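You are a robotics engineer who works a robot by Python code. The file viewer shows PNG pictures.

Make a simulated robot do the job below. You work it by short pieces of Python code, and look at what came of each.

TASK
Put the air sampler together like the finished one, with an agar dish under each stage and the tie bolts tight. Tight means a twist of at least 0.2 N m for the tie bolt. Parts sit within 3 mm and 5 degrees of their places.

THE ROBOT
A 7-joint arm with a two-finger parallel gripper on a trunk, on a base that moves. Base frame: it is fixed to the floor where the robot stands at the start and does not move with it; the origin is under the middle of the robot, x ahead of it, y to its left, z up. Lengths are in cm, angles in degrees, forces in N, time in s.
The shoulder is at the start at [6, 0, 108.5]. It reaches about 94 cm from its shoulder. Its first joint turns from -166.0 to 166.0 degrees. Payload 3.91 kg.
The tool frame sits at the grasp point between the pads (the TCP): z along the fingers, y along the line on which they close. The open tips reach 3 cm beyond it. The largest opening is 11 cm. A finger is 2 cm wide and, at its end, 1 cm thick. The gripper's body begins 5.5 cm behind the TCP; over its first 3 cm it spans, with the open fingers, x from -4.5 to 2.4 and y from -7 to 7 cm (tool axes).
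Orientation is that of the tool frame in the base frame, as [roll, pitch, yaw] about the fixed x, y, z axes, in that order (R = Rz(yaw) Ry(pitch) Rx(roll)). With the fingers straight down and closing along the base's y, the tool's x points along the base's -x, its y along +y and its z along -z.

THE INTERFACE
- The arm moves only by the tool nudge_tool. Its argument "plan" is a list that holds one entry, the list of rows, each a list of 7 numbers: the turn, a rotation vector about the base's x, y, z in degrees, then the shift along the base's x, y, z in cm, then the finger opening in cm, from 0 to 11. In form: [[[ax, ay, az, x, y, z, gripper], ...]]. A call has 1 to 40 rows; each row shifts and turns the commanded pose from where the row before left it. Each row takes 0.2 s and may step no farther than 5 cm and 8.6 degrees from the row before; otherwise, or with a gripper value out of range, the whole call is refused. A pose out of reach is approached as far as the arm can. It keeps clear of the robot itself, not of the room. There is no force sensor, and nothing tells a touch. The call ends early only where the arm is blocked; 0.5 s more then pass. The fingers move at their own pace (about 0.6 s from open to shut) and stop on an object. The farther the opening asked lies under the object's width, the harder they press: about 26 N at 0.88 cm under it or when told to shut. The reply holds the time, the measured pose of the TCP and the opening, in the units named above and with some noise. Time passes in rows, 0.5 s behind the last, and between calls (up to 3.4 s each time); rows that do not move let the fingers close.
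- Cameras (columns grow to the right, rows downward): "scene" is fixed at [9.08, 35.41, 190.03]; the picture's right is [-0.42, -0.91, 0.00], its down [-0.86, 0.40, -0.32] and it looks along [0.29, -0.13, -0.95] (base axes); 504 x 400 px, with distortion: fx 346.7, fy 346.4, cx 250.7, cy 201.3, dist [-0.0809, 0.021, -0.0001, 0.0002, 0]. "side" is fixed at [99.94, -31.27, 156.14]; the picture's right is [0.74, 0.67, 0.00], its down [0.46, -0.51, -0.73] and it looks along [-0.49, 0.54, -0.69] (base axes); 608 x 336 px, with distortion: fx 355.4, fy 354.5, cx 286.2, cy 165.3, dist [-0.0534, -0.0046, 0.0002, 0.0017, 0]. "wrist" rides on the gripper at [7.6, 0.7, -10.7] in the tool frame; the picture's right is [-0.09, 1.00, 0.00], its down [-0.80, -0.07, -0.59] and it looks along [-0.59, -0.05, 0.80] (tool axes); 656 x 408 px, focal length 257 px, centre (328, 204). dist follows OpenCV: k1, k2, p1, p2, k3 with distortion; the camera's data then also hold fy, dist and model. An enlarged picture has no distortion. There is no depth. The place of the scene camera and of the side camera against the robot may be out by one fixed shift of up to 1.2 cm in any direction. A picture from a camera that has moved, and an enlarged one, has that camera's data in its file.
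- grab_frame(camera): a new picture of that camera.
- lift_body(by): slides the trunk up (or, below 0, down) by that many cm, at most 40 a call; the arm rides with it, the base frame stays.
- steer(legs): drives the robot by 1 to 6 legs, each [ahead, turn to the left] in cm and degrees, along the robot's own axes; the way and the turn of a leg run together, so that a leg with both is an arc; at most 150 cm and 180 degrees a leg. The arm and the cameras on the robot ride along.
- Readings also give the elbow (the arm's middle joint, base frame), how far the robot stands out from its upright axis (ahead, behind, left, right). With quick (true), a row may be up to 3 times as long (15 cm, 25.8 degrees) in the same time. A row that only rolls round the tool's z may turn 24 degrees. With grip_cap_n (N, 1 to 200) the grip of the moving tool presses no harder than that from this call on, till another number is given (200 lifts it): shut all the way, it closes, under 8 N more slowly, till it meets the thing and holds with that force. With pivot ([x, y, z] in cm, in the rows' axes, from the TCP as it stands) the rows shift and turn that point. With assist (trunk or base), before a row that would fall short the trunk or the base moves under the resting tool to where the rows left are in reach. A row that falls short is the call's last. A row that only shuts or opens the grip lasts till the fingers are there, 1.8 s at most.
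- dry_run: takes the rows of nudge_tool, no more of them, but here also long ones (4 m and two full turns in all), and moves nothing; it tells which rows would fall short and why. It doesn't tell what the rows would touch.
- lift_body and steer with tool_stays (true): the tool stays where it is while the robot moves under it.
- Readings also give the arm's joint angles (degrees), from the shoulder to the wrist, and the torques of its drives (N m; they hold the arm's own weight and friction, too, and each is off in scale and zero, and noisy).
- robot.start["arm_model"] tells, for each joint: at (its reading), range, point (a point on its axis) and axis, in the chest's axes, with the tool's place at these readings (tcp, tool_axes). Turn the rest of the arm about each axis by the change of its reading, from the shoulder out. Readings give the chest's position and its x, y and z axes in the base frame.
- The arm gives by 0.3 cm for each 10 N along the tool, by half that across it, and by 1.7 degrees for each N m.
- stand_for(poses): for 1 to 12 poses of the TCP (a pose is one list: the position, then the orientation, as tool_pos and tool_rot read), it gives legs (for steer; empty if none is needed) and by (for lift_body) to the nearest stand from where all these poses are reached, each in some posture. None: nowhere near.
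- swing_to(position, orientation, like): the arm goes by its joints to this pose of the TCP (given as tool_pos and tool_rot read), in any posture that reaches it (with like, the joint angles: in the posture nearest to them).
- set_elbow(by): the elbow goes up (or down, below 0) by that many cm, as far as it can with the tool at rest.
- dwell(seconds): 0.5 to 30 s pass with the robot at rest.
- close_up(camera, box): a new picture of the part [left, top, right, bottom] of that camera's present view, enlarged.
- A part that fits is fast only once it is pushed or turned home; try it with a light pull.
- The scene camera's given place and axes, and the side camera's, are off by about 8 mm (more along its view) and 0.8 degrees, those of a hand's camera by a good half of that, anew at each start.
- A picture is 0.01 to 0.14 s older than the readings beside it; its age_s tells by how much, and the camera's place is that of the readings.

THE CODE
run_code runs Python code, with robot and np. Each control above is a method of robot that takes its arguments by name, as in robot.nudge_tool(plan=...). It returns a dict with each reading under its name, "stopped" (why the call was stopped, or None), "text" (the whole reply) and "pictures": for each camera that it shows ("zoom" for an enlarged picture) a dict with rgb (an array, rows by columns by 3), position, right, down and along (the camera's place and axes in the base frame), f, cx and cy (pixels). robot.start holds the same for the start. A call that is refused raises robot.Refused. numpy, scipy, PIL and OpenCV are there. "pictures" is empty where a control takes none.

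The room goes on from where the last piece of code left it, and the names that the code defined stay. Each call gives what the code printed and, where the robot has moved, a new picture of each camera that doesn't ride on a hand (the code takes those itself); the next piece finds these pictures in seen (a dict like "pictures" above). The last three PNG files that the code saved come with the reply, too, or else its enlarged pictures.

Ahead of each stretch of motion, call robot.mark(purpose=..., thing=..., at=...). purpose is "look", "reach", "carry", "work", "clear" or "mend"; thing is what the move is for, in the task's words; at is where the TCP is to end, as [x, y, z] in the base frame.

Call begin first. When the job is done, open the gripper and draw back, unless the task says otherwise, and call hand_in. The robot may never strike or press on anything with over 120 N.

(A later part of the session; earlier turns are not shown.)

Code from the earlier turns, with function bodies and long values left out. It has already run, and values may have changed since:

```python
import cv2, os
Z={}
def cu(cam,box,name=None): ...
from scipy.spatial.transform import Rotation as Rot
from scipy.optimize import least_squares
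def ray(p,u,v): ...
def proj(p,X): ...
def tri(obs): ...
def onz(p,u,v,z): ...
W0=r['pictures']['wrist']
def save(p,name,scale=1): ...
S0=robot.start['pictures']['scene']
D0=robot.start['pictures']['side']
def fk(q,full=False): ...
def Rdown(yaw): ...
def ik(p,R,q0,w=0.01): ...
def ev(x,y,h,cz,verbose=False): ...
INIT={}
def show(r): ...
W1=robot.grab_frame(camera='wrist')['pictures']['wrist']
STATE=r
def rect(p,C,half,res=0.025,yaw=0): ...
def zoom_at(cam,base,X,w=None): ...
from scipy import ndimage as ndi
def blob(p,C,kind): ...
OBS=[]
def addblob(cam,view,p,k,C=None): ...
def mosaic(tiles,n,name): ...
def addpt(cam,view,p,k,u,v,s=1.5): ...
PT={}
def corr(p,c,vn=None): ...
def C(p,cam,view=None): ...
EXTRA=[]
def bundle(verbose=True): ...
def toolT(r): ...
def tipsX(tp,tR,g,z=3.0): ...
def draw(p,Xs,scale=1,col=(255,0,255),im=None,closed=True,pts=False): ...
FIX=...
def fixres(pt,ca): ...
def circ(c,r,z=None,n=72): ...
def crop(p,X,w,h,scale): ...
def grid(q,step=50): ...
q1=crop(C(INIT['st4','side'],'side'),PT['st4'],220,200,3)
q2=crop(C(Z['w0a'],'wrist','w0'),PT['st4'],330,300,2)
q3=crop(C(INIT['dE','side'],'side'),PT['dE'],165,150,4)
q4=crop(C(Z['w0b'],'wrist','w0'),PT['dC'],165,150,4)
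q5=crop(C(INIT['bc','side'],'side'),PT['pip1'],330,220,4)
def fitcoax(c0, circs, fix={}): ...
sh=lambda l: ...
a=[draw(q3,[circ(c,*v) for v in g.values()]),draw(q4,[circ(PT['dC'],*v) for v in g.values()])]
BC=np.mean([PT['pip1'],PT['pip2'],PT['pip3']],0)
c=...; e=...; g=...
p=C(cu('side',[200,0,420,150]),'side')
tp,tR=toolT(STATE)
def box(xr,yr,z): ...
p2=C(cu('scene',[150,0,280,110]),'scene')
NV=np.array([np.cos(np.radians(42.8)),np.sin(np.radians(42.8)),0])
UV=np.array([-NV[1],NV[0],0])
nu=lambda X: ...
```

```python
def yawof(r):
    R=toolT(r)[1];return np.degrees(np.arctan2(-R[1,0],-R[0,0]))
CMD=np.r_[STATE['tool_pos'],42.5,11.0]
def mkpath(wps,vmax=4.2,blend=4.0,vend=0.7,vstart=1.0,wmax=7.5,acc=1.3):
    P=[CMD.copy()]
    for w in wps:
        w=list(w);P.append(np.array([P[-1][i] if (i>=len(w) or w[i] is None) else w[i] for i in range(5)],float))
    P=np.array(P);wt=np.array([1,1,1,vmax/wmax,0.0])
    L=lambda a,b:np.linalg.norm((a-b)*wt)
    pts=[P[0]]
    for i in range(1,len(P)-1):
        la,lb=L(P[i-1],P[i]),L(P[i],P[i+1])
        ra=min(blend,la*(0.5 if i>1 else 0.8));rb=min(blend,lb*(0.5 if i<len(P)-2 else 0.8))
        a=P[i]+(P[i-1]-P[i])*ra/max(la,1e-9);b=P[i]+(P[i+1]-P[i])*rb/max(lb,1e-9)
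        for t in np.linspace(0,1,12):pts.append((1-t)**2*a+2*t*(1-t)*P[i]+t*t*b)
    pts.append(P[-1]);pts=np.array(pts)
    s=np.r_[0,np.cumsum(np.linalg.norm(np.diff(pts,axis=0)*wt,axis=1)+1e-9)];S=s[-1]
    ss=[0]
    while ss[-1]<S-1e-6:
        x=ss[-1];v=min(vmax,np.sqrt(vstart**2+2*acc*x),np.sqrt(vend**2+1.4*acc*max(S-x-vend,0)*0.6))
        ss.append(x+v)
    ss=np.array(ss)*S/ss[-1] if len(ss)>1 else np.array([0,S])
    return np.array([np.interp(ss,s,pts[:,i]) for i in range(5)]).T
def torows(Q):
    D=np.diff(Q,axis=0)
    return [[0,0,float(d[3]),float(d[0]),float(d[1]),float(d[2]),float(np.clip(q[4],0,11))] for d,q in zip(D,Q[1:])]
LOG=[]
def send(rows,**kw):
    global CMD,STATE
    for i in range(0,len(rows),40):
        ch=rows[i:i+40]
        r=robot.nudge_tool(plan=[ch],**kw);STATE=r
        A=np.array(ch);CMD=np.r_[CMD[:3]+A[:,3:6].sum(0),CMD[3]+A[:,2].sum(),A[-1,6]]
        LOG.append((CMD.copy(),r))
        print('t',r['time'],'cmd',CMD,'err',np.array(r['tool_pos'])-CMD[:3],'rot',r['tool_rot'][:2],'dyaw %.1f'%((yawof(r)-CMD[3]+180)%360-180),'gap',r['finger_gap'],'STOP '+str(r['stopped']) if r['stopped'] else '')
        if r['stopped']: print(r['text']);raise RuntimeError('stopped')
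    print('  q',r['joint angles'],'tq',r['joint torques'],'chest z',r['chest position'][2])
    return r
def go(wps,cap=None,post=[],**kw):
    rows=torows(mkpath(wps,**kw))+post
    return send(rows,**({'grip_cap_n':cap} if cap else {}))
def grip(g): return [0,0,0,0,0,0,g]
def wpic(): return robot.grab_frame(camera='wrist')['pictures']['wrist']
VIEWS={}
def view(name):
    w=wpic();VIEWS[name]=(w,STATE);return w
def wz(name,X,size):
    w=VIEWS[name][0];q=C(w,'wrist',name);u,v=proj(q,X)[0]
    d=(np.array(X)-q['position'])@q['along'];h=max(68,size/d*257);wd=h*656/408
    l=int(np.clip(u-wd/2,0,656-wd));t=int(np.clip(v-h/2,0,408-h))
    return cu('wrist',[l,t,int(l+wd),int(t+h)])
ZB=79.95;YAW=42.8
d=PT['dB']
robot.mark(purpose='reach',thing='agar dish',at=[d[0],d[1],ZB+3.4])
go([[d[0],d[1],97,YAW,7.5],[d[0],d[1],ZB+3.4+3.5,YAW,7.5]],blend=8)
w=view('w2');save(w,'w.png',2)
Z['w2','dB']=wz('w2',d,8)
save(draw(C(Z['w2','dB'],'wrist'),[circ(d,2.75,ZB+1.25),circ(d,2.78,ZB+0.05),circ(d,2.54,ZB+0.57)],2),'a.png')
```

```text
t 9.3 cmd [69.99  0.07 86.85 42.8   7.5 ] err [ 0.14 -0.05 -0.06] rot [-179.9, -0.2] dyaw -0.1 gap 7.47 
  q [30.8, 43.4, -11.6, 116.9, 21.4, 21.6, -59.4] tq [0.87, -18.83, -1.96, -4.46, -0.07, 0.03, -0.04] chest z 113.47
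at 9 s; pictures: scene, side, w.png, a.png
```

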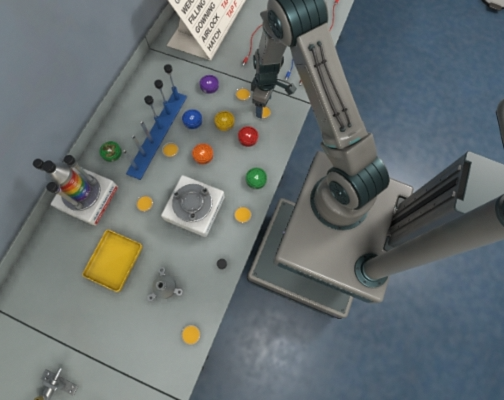

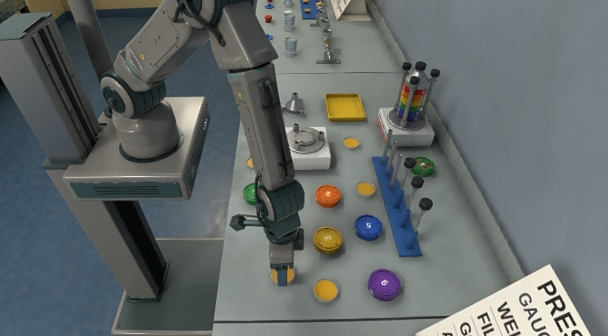

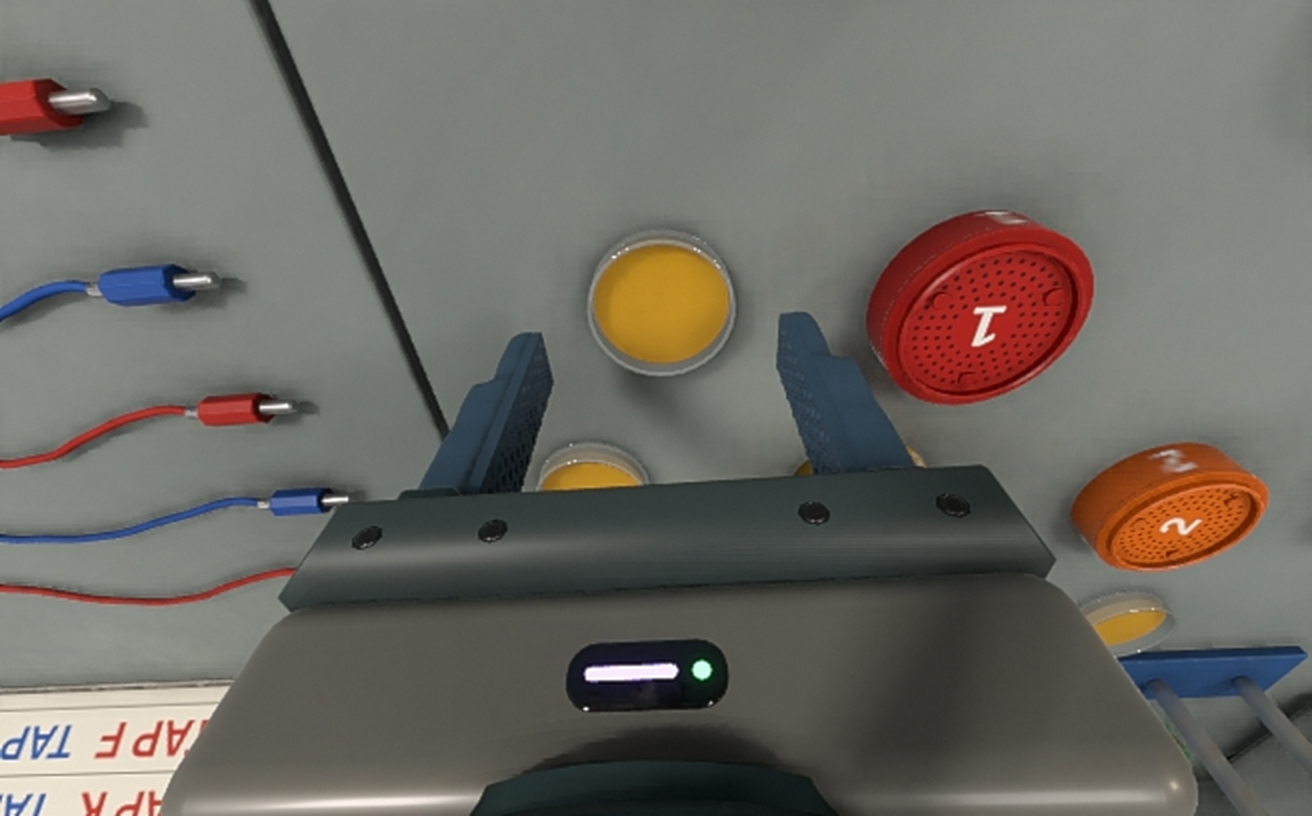

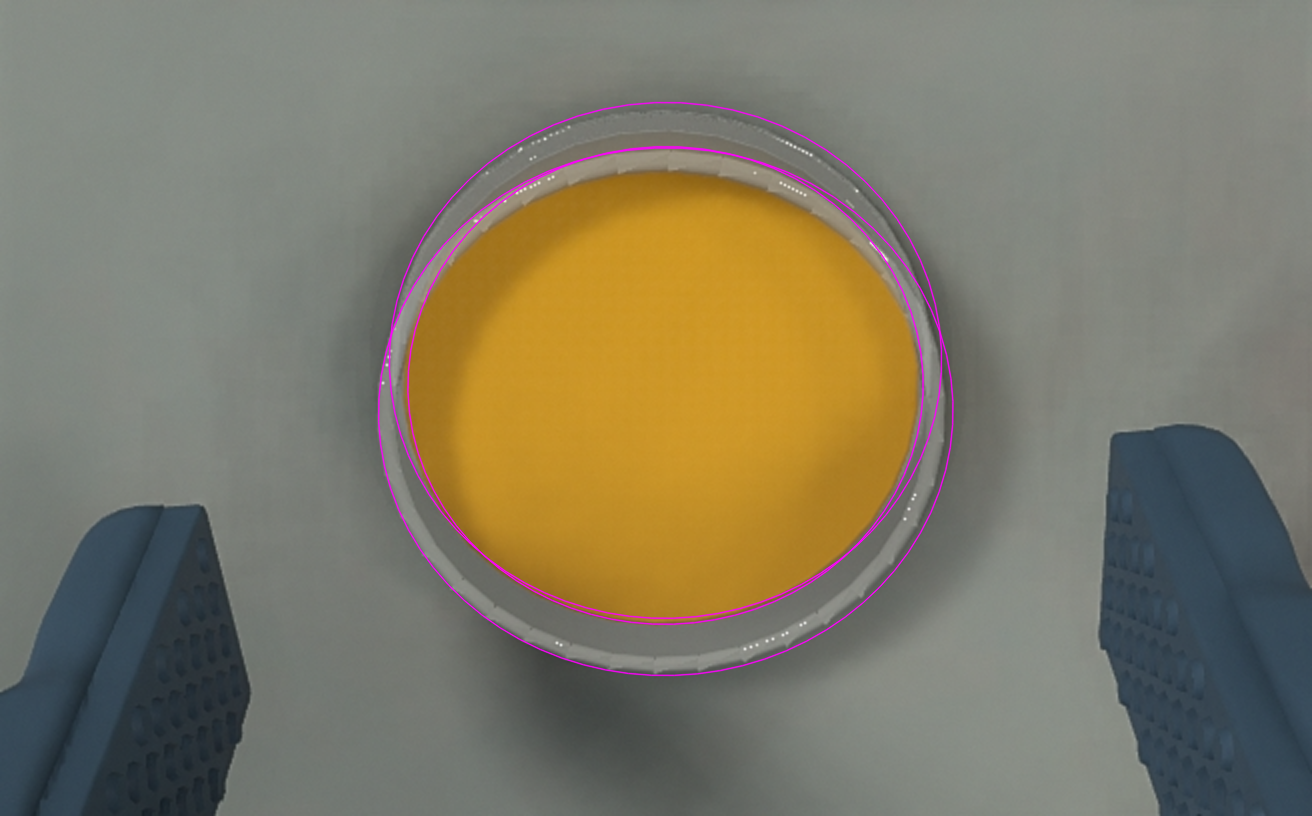

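```python
tiles=[]
def addview(name,keys):
    for k in keys:
        p=wz(name,PT[k],9);Z[name,k]=p
        res=blob(C(p,'wrist'),PT[k],'agar' if k[0]=='d' else 'digit')
        OBS.append(('wrist',name,p,k,res[0][0],res[0][1],1.0))
        t=res[2].copy();m=res[3];t[m^ndi.binary_erosion(m)]=[255,0,255];tiles.append(t)
addview('w2',['dB','st1','st2'])
sd,vn=bundle();print(vn)
for k in('dB','st1','st2','pip1','pip2','pip3'):print(k,PT[k],sd[k])
mosaic(tiles,3,'m.png')
```

```text
rms 0.23648682478514138
scene [ 0.38  0.68  2.04  0.17  0.84 -0.37] [0.26 0.23 0.23 0.12 0.13 0.14]
side [ 0.29 -0.21  1.1   0.07 -0.39  0.21] [0.19 0.14 0.17 0.09 0.13 0.12]
wrist [-0.07 -0.13 -1.23  0.14 -0.24 -0.26] [0.05 0.05 0.08 0.11 0.11 0.12]
{'w0': array([-0.01,  0.  , -0.03, -0.03,  0.04, -0.02]), 'w1': array([ 0.  ,  0.01,  0.03,  0.04, -0.01,  0.01]), 'w2': array([-0.01,  0.  ,  0.02,  0.01,  0.  ,  0.02])}
dB [70.04  0.06 80.68] [0.07 0.06 0.11]
st1 [62.98  9.23 81.83] [0.05 0.05 0.1 ]
st2 [63.29 26.21 81.83] [0.07 0.07 0.1 ]
pip1 [46.97 33.74 87.38] [0.09 0.1  0.15]
pip2 [48.11 37.37 87.37] [0.1  0.11 0.14]
pip3 [44.39 36.51 87.36] [0.1  0.11 0.14]
at 9 s; pictures: m.png
```

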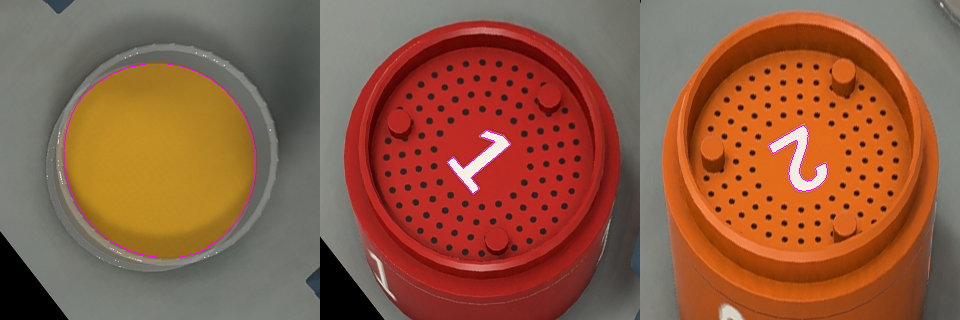

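```python
def upd():
    global ZB,BC
    ZB=np.mean([PT['st%d'%i][2] for i in range(1,7)])-1.98
    BC=np.mean([PT['pip1'],PT['pip2'],PT['pip3']],0)
upd();print(ZB,BC)
def resync(k=0.5):
    e=np.array(STATE['tool_pos'])-CMD[:3];CMD[:3]+=k*e
resync(0.7)
d=PT['dB']
go([[d[0],d[1],ZB+3.4,YAW,6.5]],cap=12,post=[grip(0)])
view('g1')
Z['g1']=wz('g1',d,8)
save(draw(C(Z['g1'],'wrist'),[circ(d,2.7,ZB+1.2),circ(d,2.7,ZB+0.05)],2),'a.png')
```

```text
79.85458739247247 [46.49 35.87 87.37]
t 11.7 cmd [70.04  0.06 83.25 42.8   0.  ] err [-0.2   0.14  0.01] rot [-179.9, -0.2] dyaw -0.1 gap 5.36 
  q [32.6, 48.1, -9.1, 115.8, 22.2, 17.6, -60.2] tq [0.41, -20.84, -2.0, -3.63, -0.1, 0.0, 0.02] chest z 113.47
at 12 s; pictures: scene, side, a.png
```

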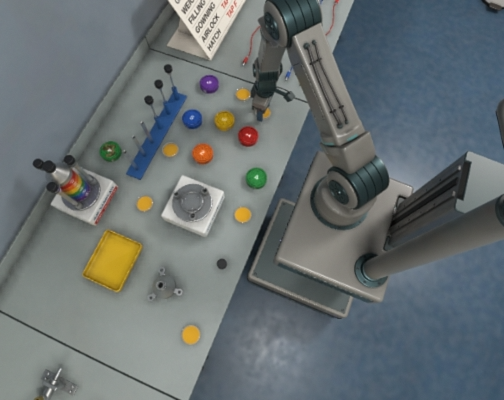

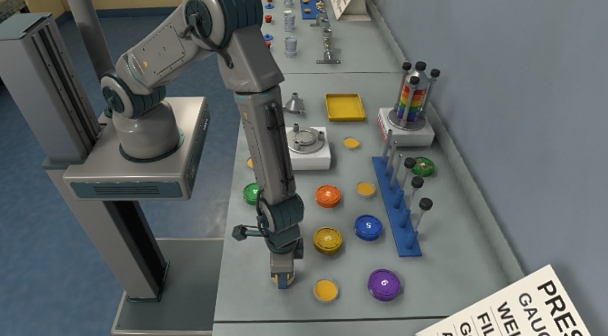

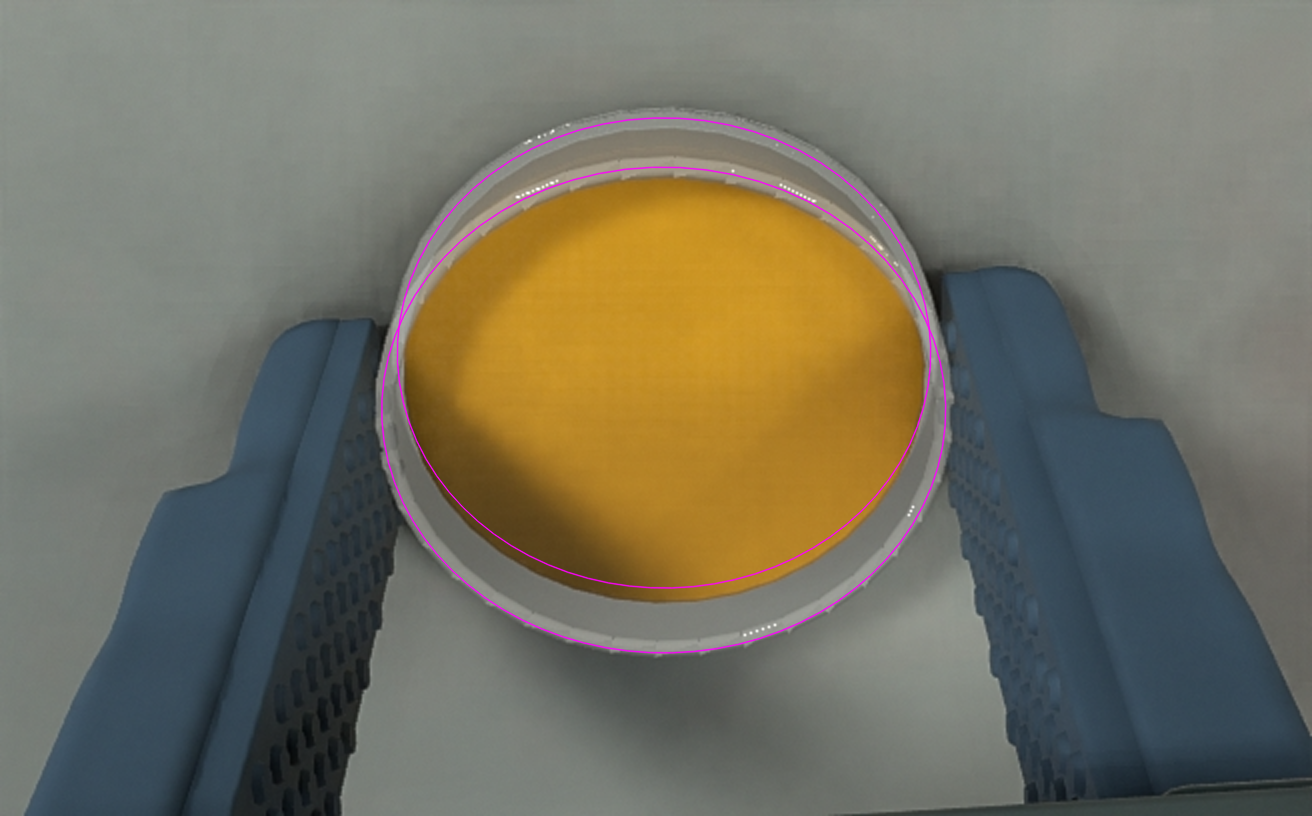

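```python
def camintool(w,r):
    tp,tR=toolT(r);R=np.c_[w['right'],w['down'],w['along']]
    return tR.T@(np.array(w['position'])-tp),tR.T@R
for n,(w,r) in {'w0':(W0,robot.start),**VIEWS}.items():
    a,b=camintool(w,r);print(n,a,Rot.from_matrix(b).as_euler('xyz',degrees=True))
def fkw(r):
    p,R=fk(np.array(r['joint angles']));A=np.array(r['chest axes']).T
    return A@p+np.array(r['chest position']),A@R
for c,r in LOG: print(c,r['tool_pos'],fkw(r)[0],r['chest position'],r['robot x, y, heading'])
print(robot.grab_frame(camera='wrist'))
```

```text
w0 [  7.47   0.62 -10.95] [-36.45  -0.05  95.08]
w2 [  7.6    0.75 -10.72] [-36.6    0.02  95.1 ]
g1 [  7.62   0.48 -10.82] [-36.52  -0.16  95.08]
[69.99  0.07 86.85 42.8   7.5 ] [70.13, 0.02, 86.79] [70.12 -0.07 86.83] [21.41, -5.62, 113.47] [21.48, -5.6, 42.5]
[70.04  0.06 83.25 42.8   0.  ] [69.84, 0.2, 83.26] [70.07  0.09 83.3 ] [21.42, -5.63, 113.47] [21.48, -5.6, 42.5]
{'stopped': None, 'text': 'taken', 'taken': '', 'pictures': {'wrist': {'position': array([63.93, -4.58, 94.11]), 'right': array([-0.61,  0.79, -0.  ]), 'down': array([0.64, 0.49, 0.59]), 'along': array([ 0.47,  0.36, -0.81]), 'f': 257.0, 'cx': 328.0, 'cy': 204.0, 'age_s': 0.036, 'rgb': array([[[142, 146, 140],
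        [143, 146, 140],
        [142, 146, 139],
        ...,
        [143, 148, 141],
        [142, 147, 141],
        [142, 148, 141]],

       [[142, 146, 140],
        [141, 146, 139],
        [141, 146, 139],
        ...,
        [143, 147, 141],
        [143, 147, 141],
        [142, 148, 141]],

       [[141, 146, 140],
        [141, 146, 140],
        [142, 147, 141],
        ...,
        [144, 148, 142],
        [142, 147, 141],
        [142, 147, 141]],

       ...,

       [[252, 252, 250],
        [245, 250, 255],
        [191, 203, 232],
        ...,
        [ 84,  87,  83],
        [ 82,  85,  81],
        [ 79,  82,  78]],

       [[195, 206, 230],
        [173, 188, 220],
        [122, 144, 193],
        ...,
        [ 78,  81,  78],
        [ 79,  81,  78],
        [ 75,  78,  74]],

       [[ 97, 119, 169],
        [ 80, 105, 161],
        [ 66,  96, 163],
        ...,
        [ 82,  85,  82],
        [ 81,  83,  80],
        [ 82,  84,  80]]], shape=(408, 656, 3), dtype=uint8)}}}
at 12 s; pictures: none, as the robot has not moved
```

```python
VIEWS['w0']=(W0,robot.start)
VIEWS['w1']=(W1,dict(tool_pos=[63.97,16.09,115.83],tool_rot=[-180.0,0.0,-137.5],**{'joint angles':[-0.7,9.8,-20.7,110.5,3.9,60.4,-21.6],'chest position':[21.42,-5.63,113.47],'chest axes':[[0.737,0.6759,0.0],[-0.6759,0.737,0.0],[0,0,1.0]]}))
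def estCT(verbose=False):
    global CT,CR
    A=[];B=[];F=[]
    for n,(w,r) in VIEWS.items():
        a,b=camintool(w,r);A.append(a);B.append(b)
        p,R=fkw(r);F.append(R.T@(np.array(w['position'])-p))
    CT=np.mean(A,0);CR=Rot.from_matrix(B).mean().as_matrix()
    if verbose: print(CT,np.std(A,0),np.mean(F,0),np.std(F,0),Rot.from_matrix(CR).as_euler('xyz',degrees=True))
estCT(True)
def tool(w):
    R=np.c_[w['right'],w['down'],w['along']]@CR.T
    return np.array(w['position'])-R@CT,R
robot.mark(purpose='carry',thing='agar dish',at=[BC[0],BC[1],BC[2]+3.4])
x,y,z=CMD[:3]
go([[x,y,96],[BC[0],BC[1],97],[BC[0],BC[1],BC[2]+3.4+1.5]],blend=6)
w=view('h1');print(tool(w)[0],fkw(STATE)[0])
Z['h1']=wz('h1',BC,13)
save(draw(C(Z['h1'],'wrist'),[circ(BC,3.5,BC[2]-0.1),circ(BC,3.02,BC[2]+0.2)]+[circ(PT[k],0.63) for k in('s1','s2','s3')],2),'a.png')
```

```text
[  7.56   0.63 -10.82] [0.06 0.1  0.09] [  7.57   0.72 -10.78] [0.07 0.09 0.05] [-36.5   -0.06  95.08]
t 15.6 cmd [46.49 35.87 92.27 42.8   0.  ] err [-0.02  0.03  0.09] rot [-179.9, -0.2] dyaw -0.1 gap 5.36 
  q [-31.8, 35.1, -15.6, 120.6, 19.7, 26.8, 1.0] tq [0.28, -18.22, -2.11, -4.23, -0.03, 0.0, -0.04] chest z 113.48
[46.34 35.98 92.35] [46.47 35.9  92.31]
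at 16 s; pictures: scene, side, a.png
```

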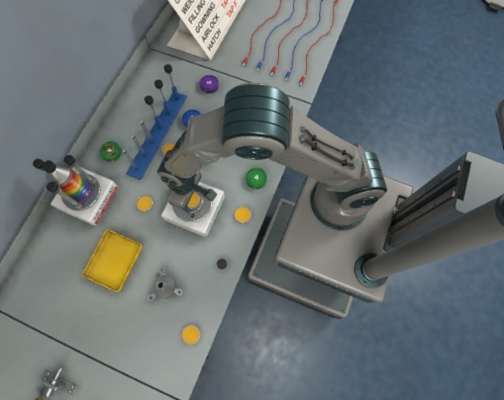

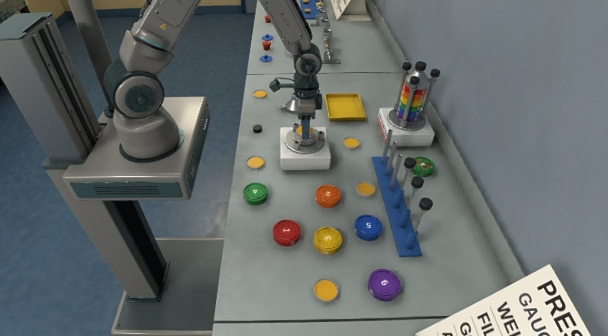

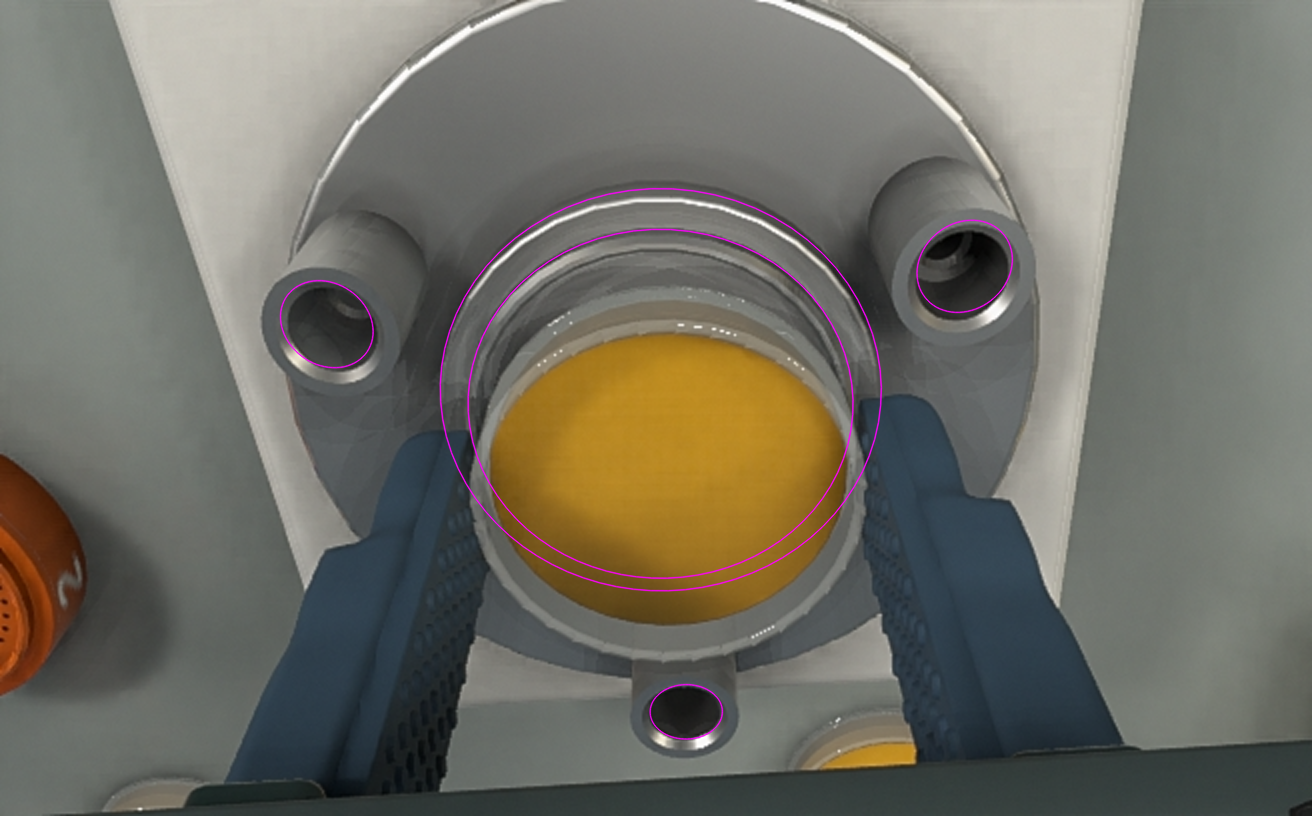

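```python
CH=np.array([21.42,-5.62,113.47])
def fuse(w,r):
    p1,R1=toolT(r);p2,R2=tool(w);p3,R3=fkw(r)
    p=0.25*p1+0.25*p2+0.5*p3
    R=Rot.from_matrix([R1,R2,R3]).mean().as_matrix()
    return p,R
CT=np.array([7.57,0.69,-10.79])
TOOL={}
def fixpic(p,name):
    tp,tR=TOOL[name];R=tR@CR
    p['position']=tp+tR@CT;p['right'],p['down'],p['along']=R[:,0],R[:,1],R[:,2]
    return p
for n,(w,r) in VIEWS.items():
    TOOL[n]=fuse(w,r);print(n,TOOL[n][0],toolT(r)[0]-TOOL[n][0],tool(w)[0]-TOOL[n][0],fkw(r)[0]-TOOL[n][0],np.degrees(Rot.from_matrix(tool(w)[1]@TOOL[n][1].T).as_rotvec()),np.degrees(Rot.from_matrix(fkw(r)[1]@TOOL[n][1].T).as_rotvec()))
for n,(w,r) in VIEWS.items(): fixpic(w,n)
for o in OBS:
    if o[0]=='wrist':fixpic(o[2],o[1])
for k,n in(('fL','w1'),('fR','w1'),('h1','h1'),('g1','g1')):fixpic(Z[k],n)
tpo,tRo=toolT(VIEWS['w1'][1]);tpn,tRn=TOOL['w1']
FIX=[(c,p,tpn+tRn@(tRo.T@(X-tpo)),u,v,s) for c,p,X,u,v,s in FIX]
def view(name):
    w=wpic();VIEWS[name]=(w,STATE);TOOL[name]=fuse(w,STATE);return fixpic(w,name)
_wz=wz
def wz(name,X,size): return fixpic(_wz(name,X,size),name)
def edgefit(p,c,r,z,search=0.12,arcs=None,pol=0,n=90,chan=None,freer=False):
    # radial edge search on the plane z; returns centre, radius, rms, count
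    im=np.asarray(p['rgb']).astype(np.float32);im=cv2.GaussianBlur(im,(0,0),0.8)
    c=np.array(c[:2],float);ang=np.linspace(0,360,n,endpoint=False)
    if arcs: ang=np.array([a for a in ang if any((a-a0)%360<=(a1-a0)%360 for a0,a1 in arcs)])
    for it in range(3):
        E=[];rs=np.linspace(r-search,r+search,41)
        for a in np.radians(ang):
            X=np.c_[c[0]+rs*np.cos(a),c[1]+rs*np.sin(a),np.full(41,z)];uv=proj(p,X).astype(np.float32)
            if uv.min()<1 or uv[:,0].max()>im.shape[1]-2 or uv[:,1].max()>im.shape[0]-2: continue
            v=cv2.remap(im,uv[None,:,0],uv[None,:,1],cv2.INTER_LINEAR)[0]
            g=np.gradient(v,axis=0)
            s=np.linalg.norm(g,axis=1) if pol==0 else pol*(g.mean(1) if chan is None else g@chan)
            i=np.argmax(s[1:-1])+1;E.append(X[i,:2])
        E=np.array(E)
        f=lambda x:np.r_[(np.linalg.norm(E-x[:2],axis=1)-x[2])/0.015,(x[2]-r)/(0.3 if freer else 0.0005)]
        s=least_squares(f,np.r_[c,r],loss='cauchy');c=s.x[:2]
        if freer:r=s.x[2]
    res=np.abs(s.fun[:-1])*0.015
    return np.r_[c,z],s.x[2],float(np.mean(res<0.03))
for k in('s1','s2','s3'):
    p=wz('h1',PT[k],3);Z['h1',k]=p
q=[crop(C(Z['h1',k],'wrist'),PT[k],260,260,1.68) for k in('s1','s2','s3')]
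out=[]
for k,p in zip(('s1','s2','s3'),q):
    c,r,ok=edgefit(p,PT[k],0.92,PT[k][2],0.14,freer=True);print(k,c,r,ok,PT[k])
    out.append(draw(p,[circ(c,r)]))
save(np.hstack(out),'a.png')
```

```text
w2 [70.11 -0.01 86.8 ] [ 0.02  0.03 -0.01] [-0.04  0.07 -0.06] [ 0.01 -0.05  0.03] [0.08 0.03 0.04] [-0.05 -0.1  -0.09]
g1 [69.99  0.09 83.29] [-0.15  0.11 -0.03] [-0.03 -0.1   0.01] [ 0.09 -0.    0.01] [-0.05  0.01  0.  ] [ 0.04 -0.1   0.  ]
w0 [ 46.08 -12.88 110.85] [-0.03  0.01 -0.09] [ 0.06 -0.06  0.06] [-0.02  0.03  0.01] [ 0.04 -0.01  0.02] [-0.06  0.07 -0.04]
w1 [ 64.04  16.02 115.81] [-0.07  0.07  0.02] [-0.05  0.05 -0.01] [ 0.06 -0.06 -0.01] [0.01 0.04 0.02] [-0.03 -0.02 -0.02]
h1 [46.45 35.91 92.34] [ 0.02 -0.01  0.02] [-0.06  0.03  0.04] [ 0.02 -0.01 -0.03] [0.01 0.02 0.02] [-0.   -0.09 -0.04]
s1 [47.66 30.93 88.92] 0.8453807695249915 0.5666666666666667 [47.6  30.94 88.92]
s2 [50.23 39.38 88.8 ] 0.8495243504301346 0.5444444444444444 [50.16 39.3  88.8 ]
s3 [41.68 37.37 88.79] 0.7870311085514596 0.5555555555555556 [41.68 37.31 88.79]
at 16 s; pictures: a.png
```

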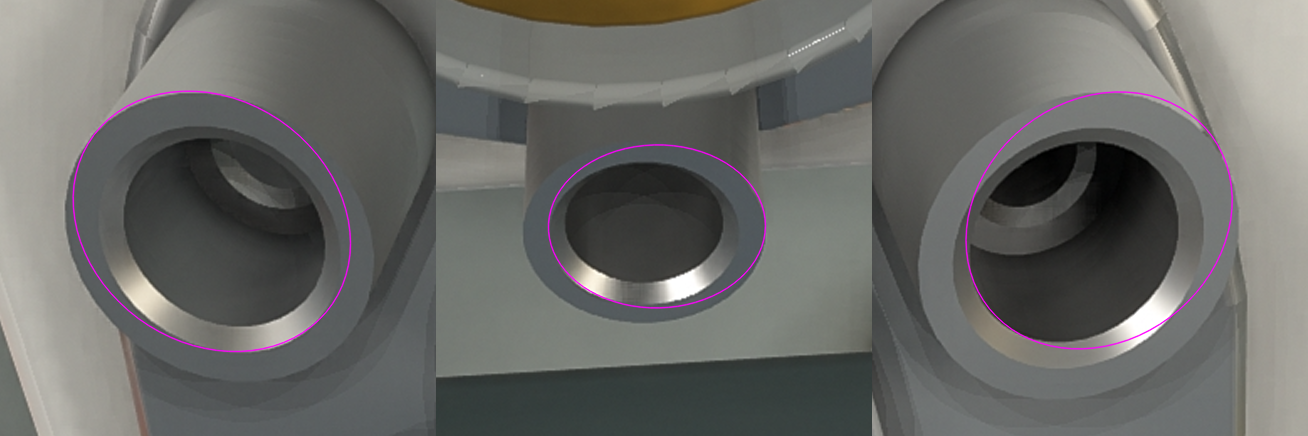

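```python
def bboxfit(p,bb,c0,r0,freez=False):
    def f(x):
        uv=proj(p,circ([x[0],x[1],x[2] if freez else c0[2]],r0 if freez else x[2],n=180))
        return np.r_[uv.min(0),uv.max(0)]-np.array(bb)
    s=least_squares(f,[c0[0],c0[1],c0[2] if freez else r0])
    return (s.x,r0) if freez else (np.r_[s.x[:2],c0[2]],s.x[2])
def rawpix(p,q,X): # pixel in raw picture p of the point X as seen in corrected crop q (same view)
    u,v=proj(q,X)[0];return (u-q['cx'])/q['f']*p['f']+p['cx'],(v-q['cy'])/q['f']*p['f']+p['cy']
for k,p,bb in zip(('s1','s2','s3'),q,[(65,93,373,381),(87,145,330,323),(46,92,364,399)]):
    c,r=bboxfit(p,bb,PT[k],0.93);print(k,c,r)
    u,v=rawpix(Z['h1',k],p,c);OBS.append(('wrist','h1',Z['h1',k],k,u,v,1.0))
def basecon(pt,ca):
    S=np.array([pt[k] for k in('s1','s2','s3')]);Pp=np.array([pt[k] for k in('pip1','pip2','pip3')])
    d=[np.linalg.norm(S[i]-S[(i+1)%3]) for i in range(3)]
    return np.r_[(S[1:,2]-S[0,2])/0.01,(Pp[1:,2]-Pp[0,2])/0.01,(S.mean(0)-Pp.mean(0))[:2]/0.01,(np.array(d[1:])-d[0])/0.01]
EXTRA.append(basecon)
sd,vn=bundle();print(vn);upd()
for k in('s1','s2','s3'):print(k,PT[k],sd[k],np.linalg.norm((PT[k]-BC)[:2]))
print(ZB,BC)
def helddish(name,zoff=-3.4):
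    tp,tR=TOOL[name];c0=tp+[0,0,zoff+0.84]
    p=C(wz(name,c0,9),'wrist',name)
    res=blob(p,c0,'agar');c=onz(p,*res[0],c0[2])
    return c,p
c,p=helddish('h1');print('dish',c,'tool',TOOL['h1'][0],'shift',BC[:2]-c[:2])
save(draw(p,[circ(c,2.72,c[2]+0.38),circ(c,2.72,c[2]-0.8),circ(BC,3.5,BC[2]-0.1),circ(BC,3.02,BC[2]+0.2)],2),'a.png')
```

```text
s1 [47.73 31.02 88.92] 0.9426587797278857
s2 [50.36 39.36 88.8 ] 0.9460922407472323
s3 [41.87 37.39 88.79] 0.9493497507774302
rms 0.24894099714988144
scene [ 0.28  0.63  2.1   0.17  0.86 -0.16] [0.25 0.22 0.17 0.11 0.13 0.1 ]
side [ 0.09 -0.14  1.04  0.07 -0.23  0.34] [0.15 0.13 0.15 0.09 0.1  0.1 ]
wrist [-0.07 -0.17 -1.2   0.11 -0.32 -0.09] [0.04 0.05 0.07 0.1  0.09 0.09]
{'h1': array([-0.01, -0.01, -0.  , -0.02,  0.02, -0.  ]), 'w0': array([ 0.01, -0.  , -0.01, -0.01,  0.  , -0.04]), 'w1': array([ 0.01,  0.01,  0.03,  0.03, -0.02,  0.01]), 'w2': array([-0.03,  0.01,  0.01,  0.01,  0.01,  0.03])}
s1 [47.75 30.99 88.8 ] [0.06 0.05 0.09] 5.009238035763733
s2 [50.32 39.28 88.8 ] [0.07 0.07 0.09] 5.010660151629453
s3 [41.86 37.36 88.8 ] [0.06 0.07 0.09] 5.009273214017089
79.82878034269305 [46.65 35.88 87.34]
dish [46.4  35.86 89.78] tool [46.45 35.91 92.34] shift [0.25 0.01]
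at 16 s; pictures: a.png
```

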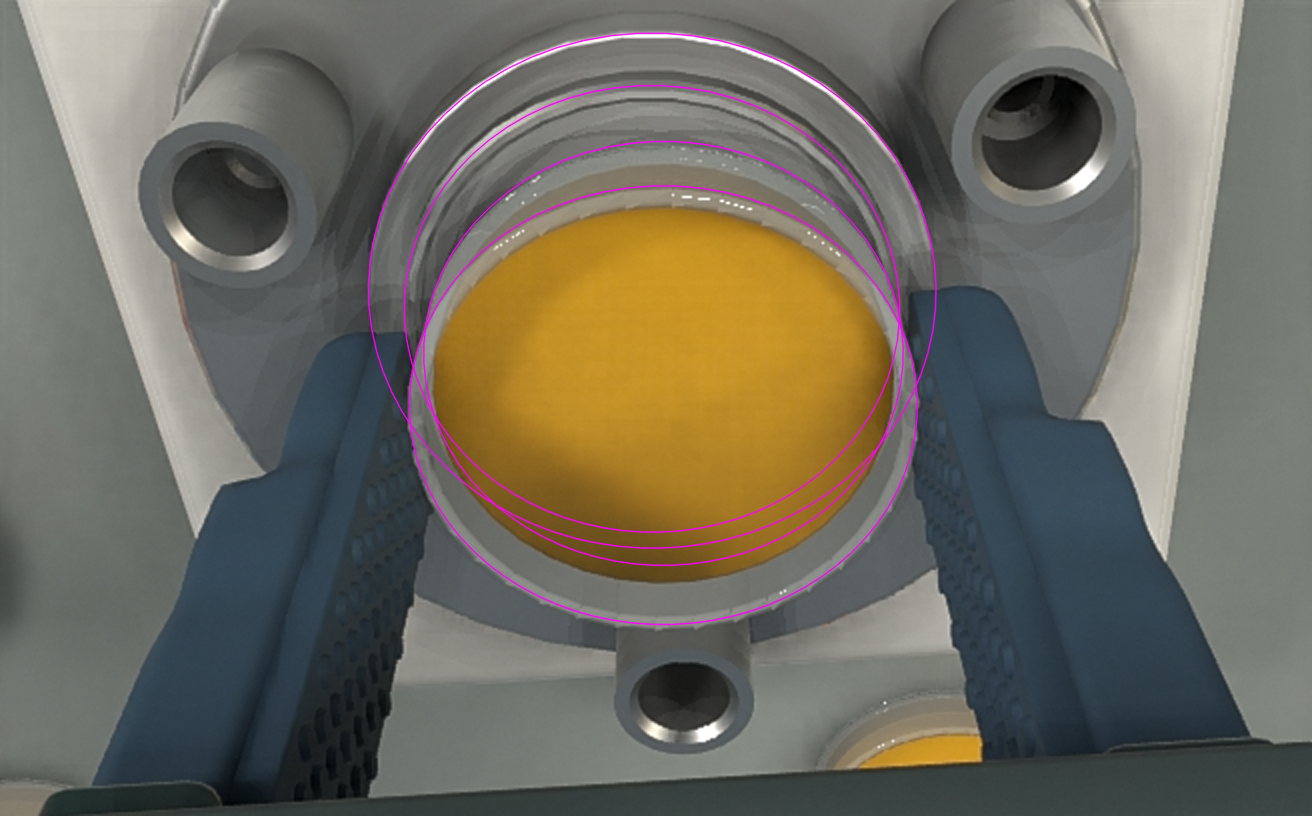

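```python
def sync(name): CMD[:3]=TOOL[name][0]
def tiltfix(name):
    R=TOOL[name][1];v=np.cross(R[:,2],[0,0,-1]);return np.degrees(v)
sync('h1');tf=tiltfix('h1');print(tf)
rows=torows(mkpath([[CMD[0]+0.23,CMD[1],CMD[2]-0.6],[CMD[0]+0.23,CMD[1],90.80]],vmax=0.6,vend=0.4,vstart=0.5))
rows[0][0]+=tf[0];rows[0][1]+=tf[1]
send(rows)
view('p1');print(TOOL['p1'][0])
c,p=helddish('p1',-3.46);print('dish',c,BC[:2]-c[:2])
save(draw(p,[circ(BC,3.5,BC[2]-0.1)],2),'a.png')
cu('side',[280,112,330,150])
```

```text
[ 0.2  -0.01  0.  ]
t 16.5 cmd [46.68 35.91 90.8  42.8   0.  ] err [-0.1   0.03  0.05] rot [179.9, 0.3] dyaw -0.2 gap 5.36 
  q [-30.4, 36.8, -14.2, 120.7, 20.6, 24.4, -0.1] tq [-0.58, -16.61, -2.0, -4.12, -0.05, 0.07, 0.08] chest z 113.49
[46.62 35.88 90.93]
dish [46.63 35.9  88.31] [ 0.01 -0.02]
at 17 s; pictures: scene, side, a.png
```

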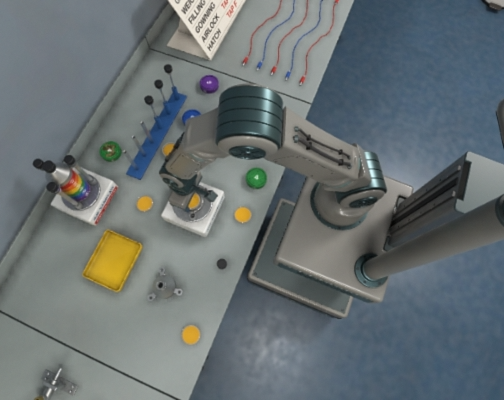

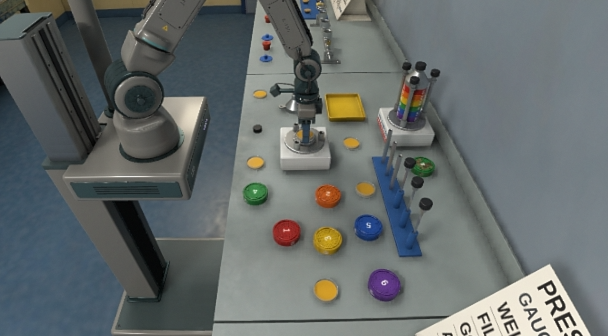

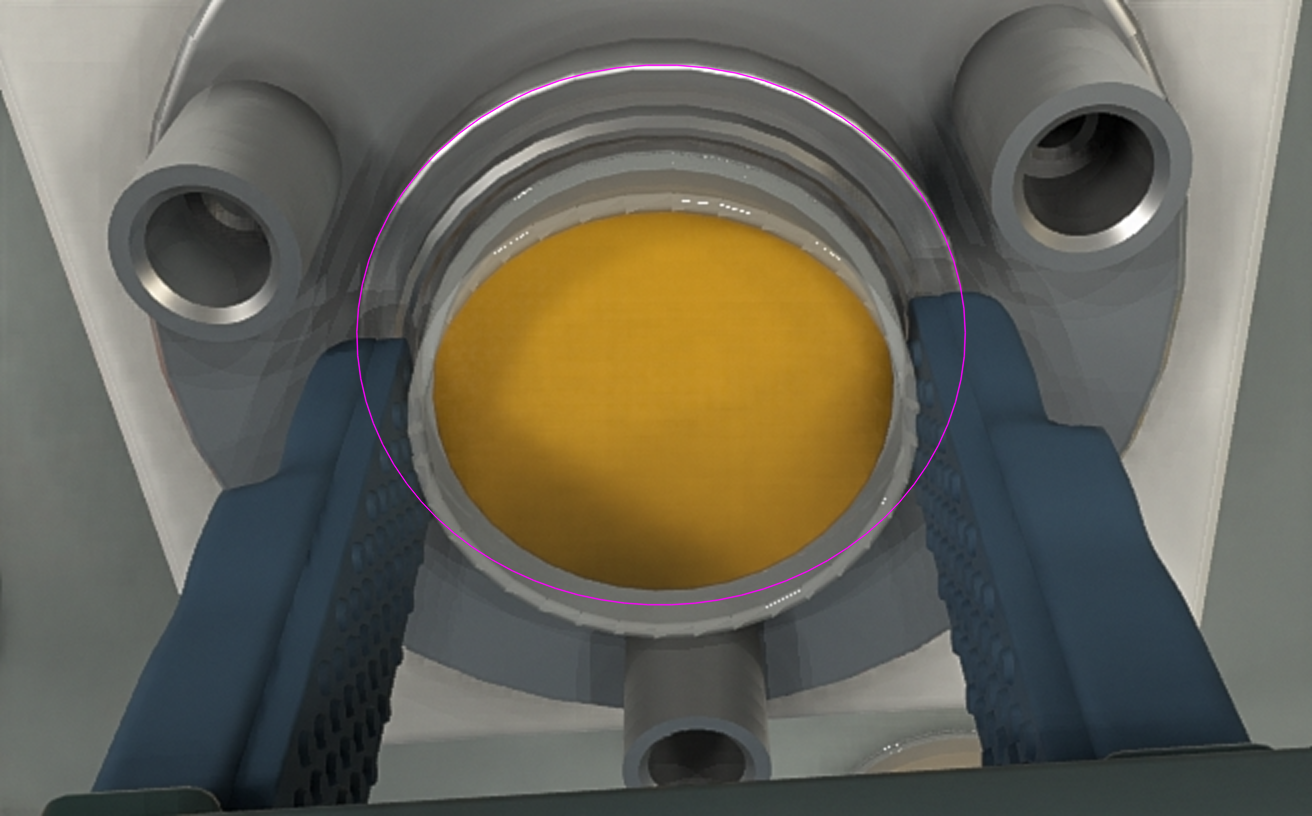

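```python
def chroma(im):
    f=im.astype(np.float32);return (f.max(2)-f.min(2))/(f.max(2)+10)*255
def stagefit(pics,c0,zb,skip=None,R=3.49,H=1.98,search=0.3):
    c=np.array(c0[:2],float)
    ims=[cv2.GaussianBlur(chroma(np.asarray(p['rgb'])),(0,0),0.8) for p in pics]
    for it in range(3):
        E=[]
        for p,im in zip(pics,ims):
            v=np.array(p['position'])[:2]-c;a0=np.arctan2(v[1],v[0])
            for a in np.linspace(0,2*np.pi,72,endpoint=False):
                cs=np.cos(a-a0)-R/np.linalg.norm(v)
                if abs(cs)<0.15:continue
                z=zb+0.02 if cs>0 else zb+H
                rs=np.linspace(R-search,R+search,41)
                X=np.c_[c[0]+rs*np.cos(a),c[1]+rs*np.sin(a),np.full(41,z)];uv=proj(p,X).astype(np.float32)
                if uv.min()<1 or uv[:,0].max()>im.shape[1]-2 or uv[:,1].max()>im.shape[0]-2: continue
                val=cv2.remap(im,uv[None,:,0],uv[None,:,1],cv2.INTER_LINEAR)[0]
                g=-np.gradient(val);i=np.argmax(g)
                if val[:5].mean()-val[-5:].mean()>50:E.append(X[i,:2])
        E=np.array(E)
        s=least_squares(lambda x:(np.linalg.norm(E-x[:2],axis=1)-x[2])/0.02,np.r_[c,R],loss='cauchy');c=s.x[:2]
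    return c,s.x[2],len(E),float(np.mean(np.abs(s.fun)<2))
def pipangle(pics,c,z):
    sc=np.zeros(120)
    for p in pics:
        im,X=rect(p,[c[0],c[1],z],3.0);g=cv2.GaussianBlur(im.astype(np.float32).max(2),(0,0),1.0)
        gx,gy=np.gradient(g);G=np.hypot(gx,gy).astype(np.float32);G=np.minimum(G,np.percentile(G,90));n=len(G)
        t=np.linspace(0,2*np.pi,40,endpoint=False);s1=np.zeros(120)
        for i in range(120):
            for k in range(3):
                a=np.radians(i+120*k);px=(n-1)/2+(2.2*np.cos(a)+0.29*np.cos(t))/0.025;py=(n-1)/2-(2.2*np.sin(a)+0.29*np.sin(t))/0.025
                qx=(n-1)/2+(2.2*np.cos(a)+0.13*np.cos(t))/0.025;qy=(n-1)/2-(2.2*np.sin(a)+0.13*np.sin(t))/0.025
                s1[i]+=ndi.map_coordinates(G,[py,px],order=1).mean()-ndi.map_coordinates(G,[qy,qx],order=1).mean()
        sc+=s1/s1.std()
    return int(np.argmax(sc))
ST={};tiles=[]
for i in range(1,7):
    k='st%d'%i
    ps=[C(INIT[k,'scene'],'scene'),C(INIT[k,'side'],'side')]
    if ('w1',k) in Z: ps.append(C(Z['w1',k],'wrist','w1'))
    c,r,n,ok=stagefit(ps,PT[k],ZB);ph=pipangle(ps,c,ZB+2.15)
    ST[k]=(c,ph);print(k,c,round(r,3),n,ok,ph)
    im,X=rect(ps[1],[c[0],c[1],ZB+2.15],4.0)
    for j in range(3):
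        a=np.radians(ph+120*j);cv2.circle(im,(int(160+88*np.cos(a)),int(160-88*np.sin(a))),14,(255,255,255),1)
    tiles.append(im)
mosaic(tiles,3,'m.png')
# the model: numbers against posts
FC=np.mean([PT['fb1'],PT['fb2'],PT['fb3']],0)
for k in('fb1','fb2','fb3'):d=PT[k]-FC;print(k,np.degrees(np.arctan2(d[1],d[0])),np.hypot(*d[:2]))
def unwrap(p,c,r,z0,z1,res=0.04):
    a=np.radians(np.arange(0,360,0.5));z=np.arange(z1,z0,-res);A,Zz=np.meshgrid(a,z)
    X=np.c_[c[0]+r*np.cos(A.ravel()),c[1]+r*np.sin(A.ravel()),Zz.ravel()];uv=proj(p,X).astype(np.float32).reshape(*A.shape,2)
    return cv2.remap(np.asarray(p['rgb']).astype(np.uint8),uv[...,0],uv[...,1],cv2.INTER_CUBIC)
save(np.vstack([grid(unwrap(C(Z['fin_side'],'side'),FC,3.5,86.3,101)),grid(unwrap(C(Z['fin_scene'],'scene'),FC,3.5,86.3,101))]),'u.png')
```

```text
st1 [63.09  9.24] 3.5 191 0.7905759162303665 40
st2 [63.43 26.13] 3.512 192 0.9375 60
st3 [72.33 14.23] 3.514 194 0.9639175257731959 1
st4 [47.63 13.34] 3.496 119 0.9411764705882353 84
st5 [77.73 24.31] 3.498 185 0.8972972972972973 58
st6 [89.19 13.03] 3.5 122 0.7622950819672131 71
fb1 -77.19115053777551 5.040555934388866
fb2 42.683910981335984 4.98749225044705
fb3 162.22258767800037 5.02369974138611
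at 17 s; pictures: m.png, u.png
```

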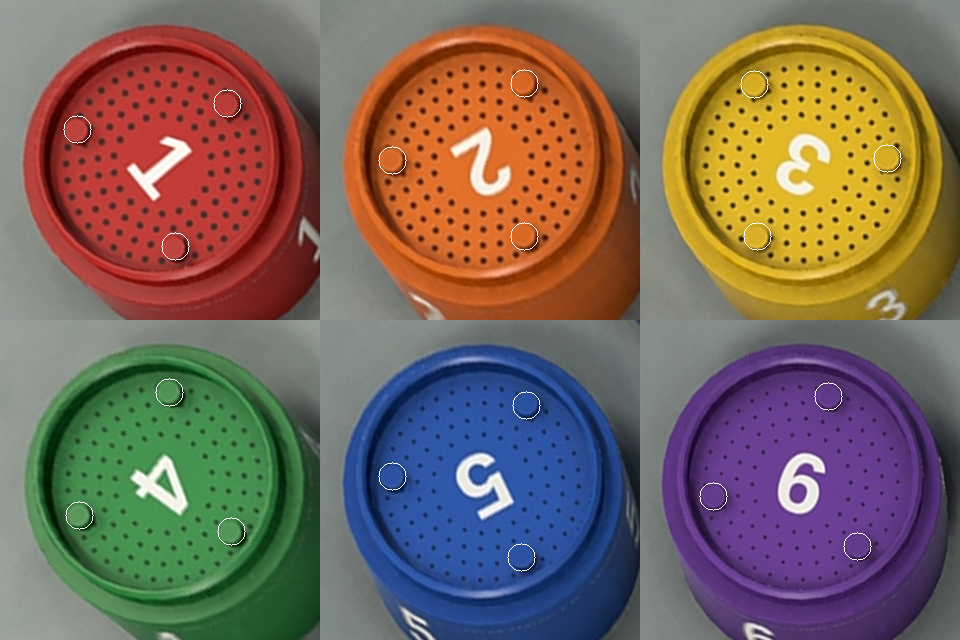

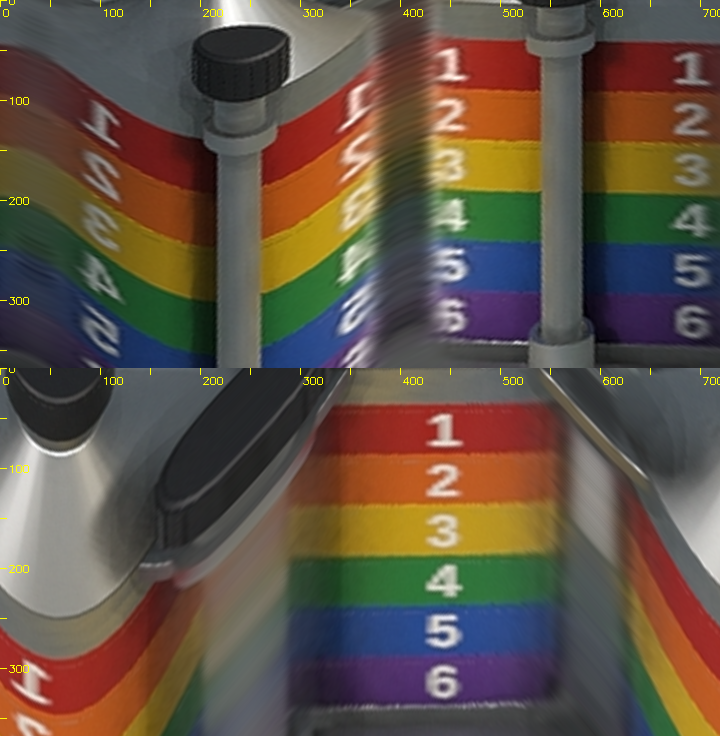

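```python
def release(g,up=0): return [grip(g)]
robot.mark(purpose='clear',thing='agar dish',at=[CMD[0],CMD[1],94])
send([grip(6.6)])
view('r1');c,p=helddish('r1',BC[2]-TOOL['r1'][0][2]);print('dish off',c[:2]-BC[:2]);save(p,'a.png',1.5)
c6=ST['st6'][0]
robot.mark(purpose='reach',thing='stage 6',at=[c6[0],c6[1],ZB+3.5])
x,y=CMD[:2]
go([[x,y,97,None,6.6],[c6[0],c6[1],95,71,9],[c6[0],c6[1],ZB+3.5+3.2,71,9]],blend=5)
def lookstage(k,name):
    view(name);c0=np.r_[ST[k][0],ZB+1.5]
    p=wz(name,c0,10);Z[name,k]=p
    res=blob(C(p,'wrist'),PT[k],'digit');OBS.append(('wrist',name,p,k,res[0][0],res[0][1],1.5))
    q=C(p,'wrist');c,r,n,ok=stagefit([q],c0,ZB);ph=pipangle([q],c,ZB+2.15)
    print(k,'centre',c,'r',round(r,3),n,round(ok,2),'pips',ph,'tool',TOOL[name][0])
    save(draw(q,[circ(c,3.5,ZB),circ(c,3.5,ZB+2)],1.5),'b.png');return c,ph
c,ph=lookstage('st6','w3')
```

```text
t 17.1 cmd [46.68 35.91 90.8  42.8   6.6 ] err [-0.15 -0.08  0.05] rot [179.9, 0.3] dyaw -0.2 gap 6.56 
  q [-30.4, 37.0, -14.2, 120.7, 20.6, 24.3, -0.1] tq [0.63, -18.24, -2.03, -4.27, -0.08, 0.02, -0.01] chest z 113.48
dish off [0.03 0.01]
t 21.7 cmd [89.19 13.03 86.53 71.    9.  ] err [ 0.01 -0.02  0.05] rot [179.6, 0.2] dyaw 0.0 gap 8.95 
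  q [25.1, 64.5, -8.7, 65.9, 10.7, 50.4, -64.3] tq [0.69, -26.75, -1.79, -6.73, -0.14, 0.18, -0.01] chest z 113.64
st6 centre [89.15 13.18] r 3.508 61 1.0 pips 71 tool [89.18 13.04 86.59]
at 22 s; pictures: scene, side, a.png, b.png
```

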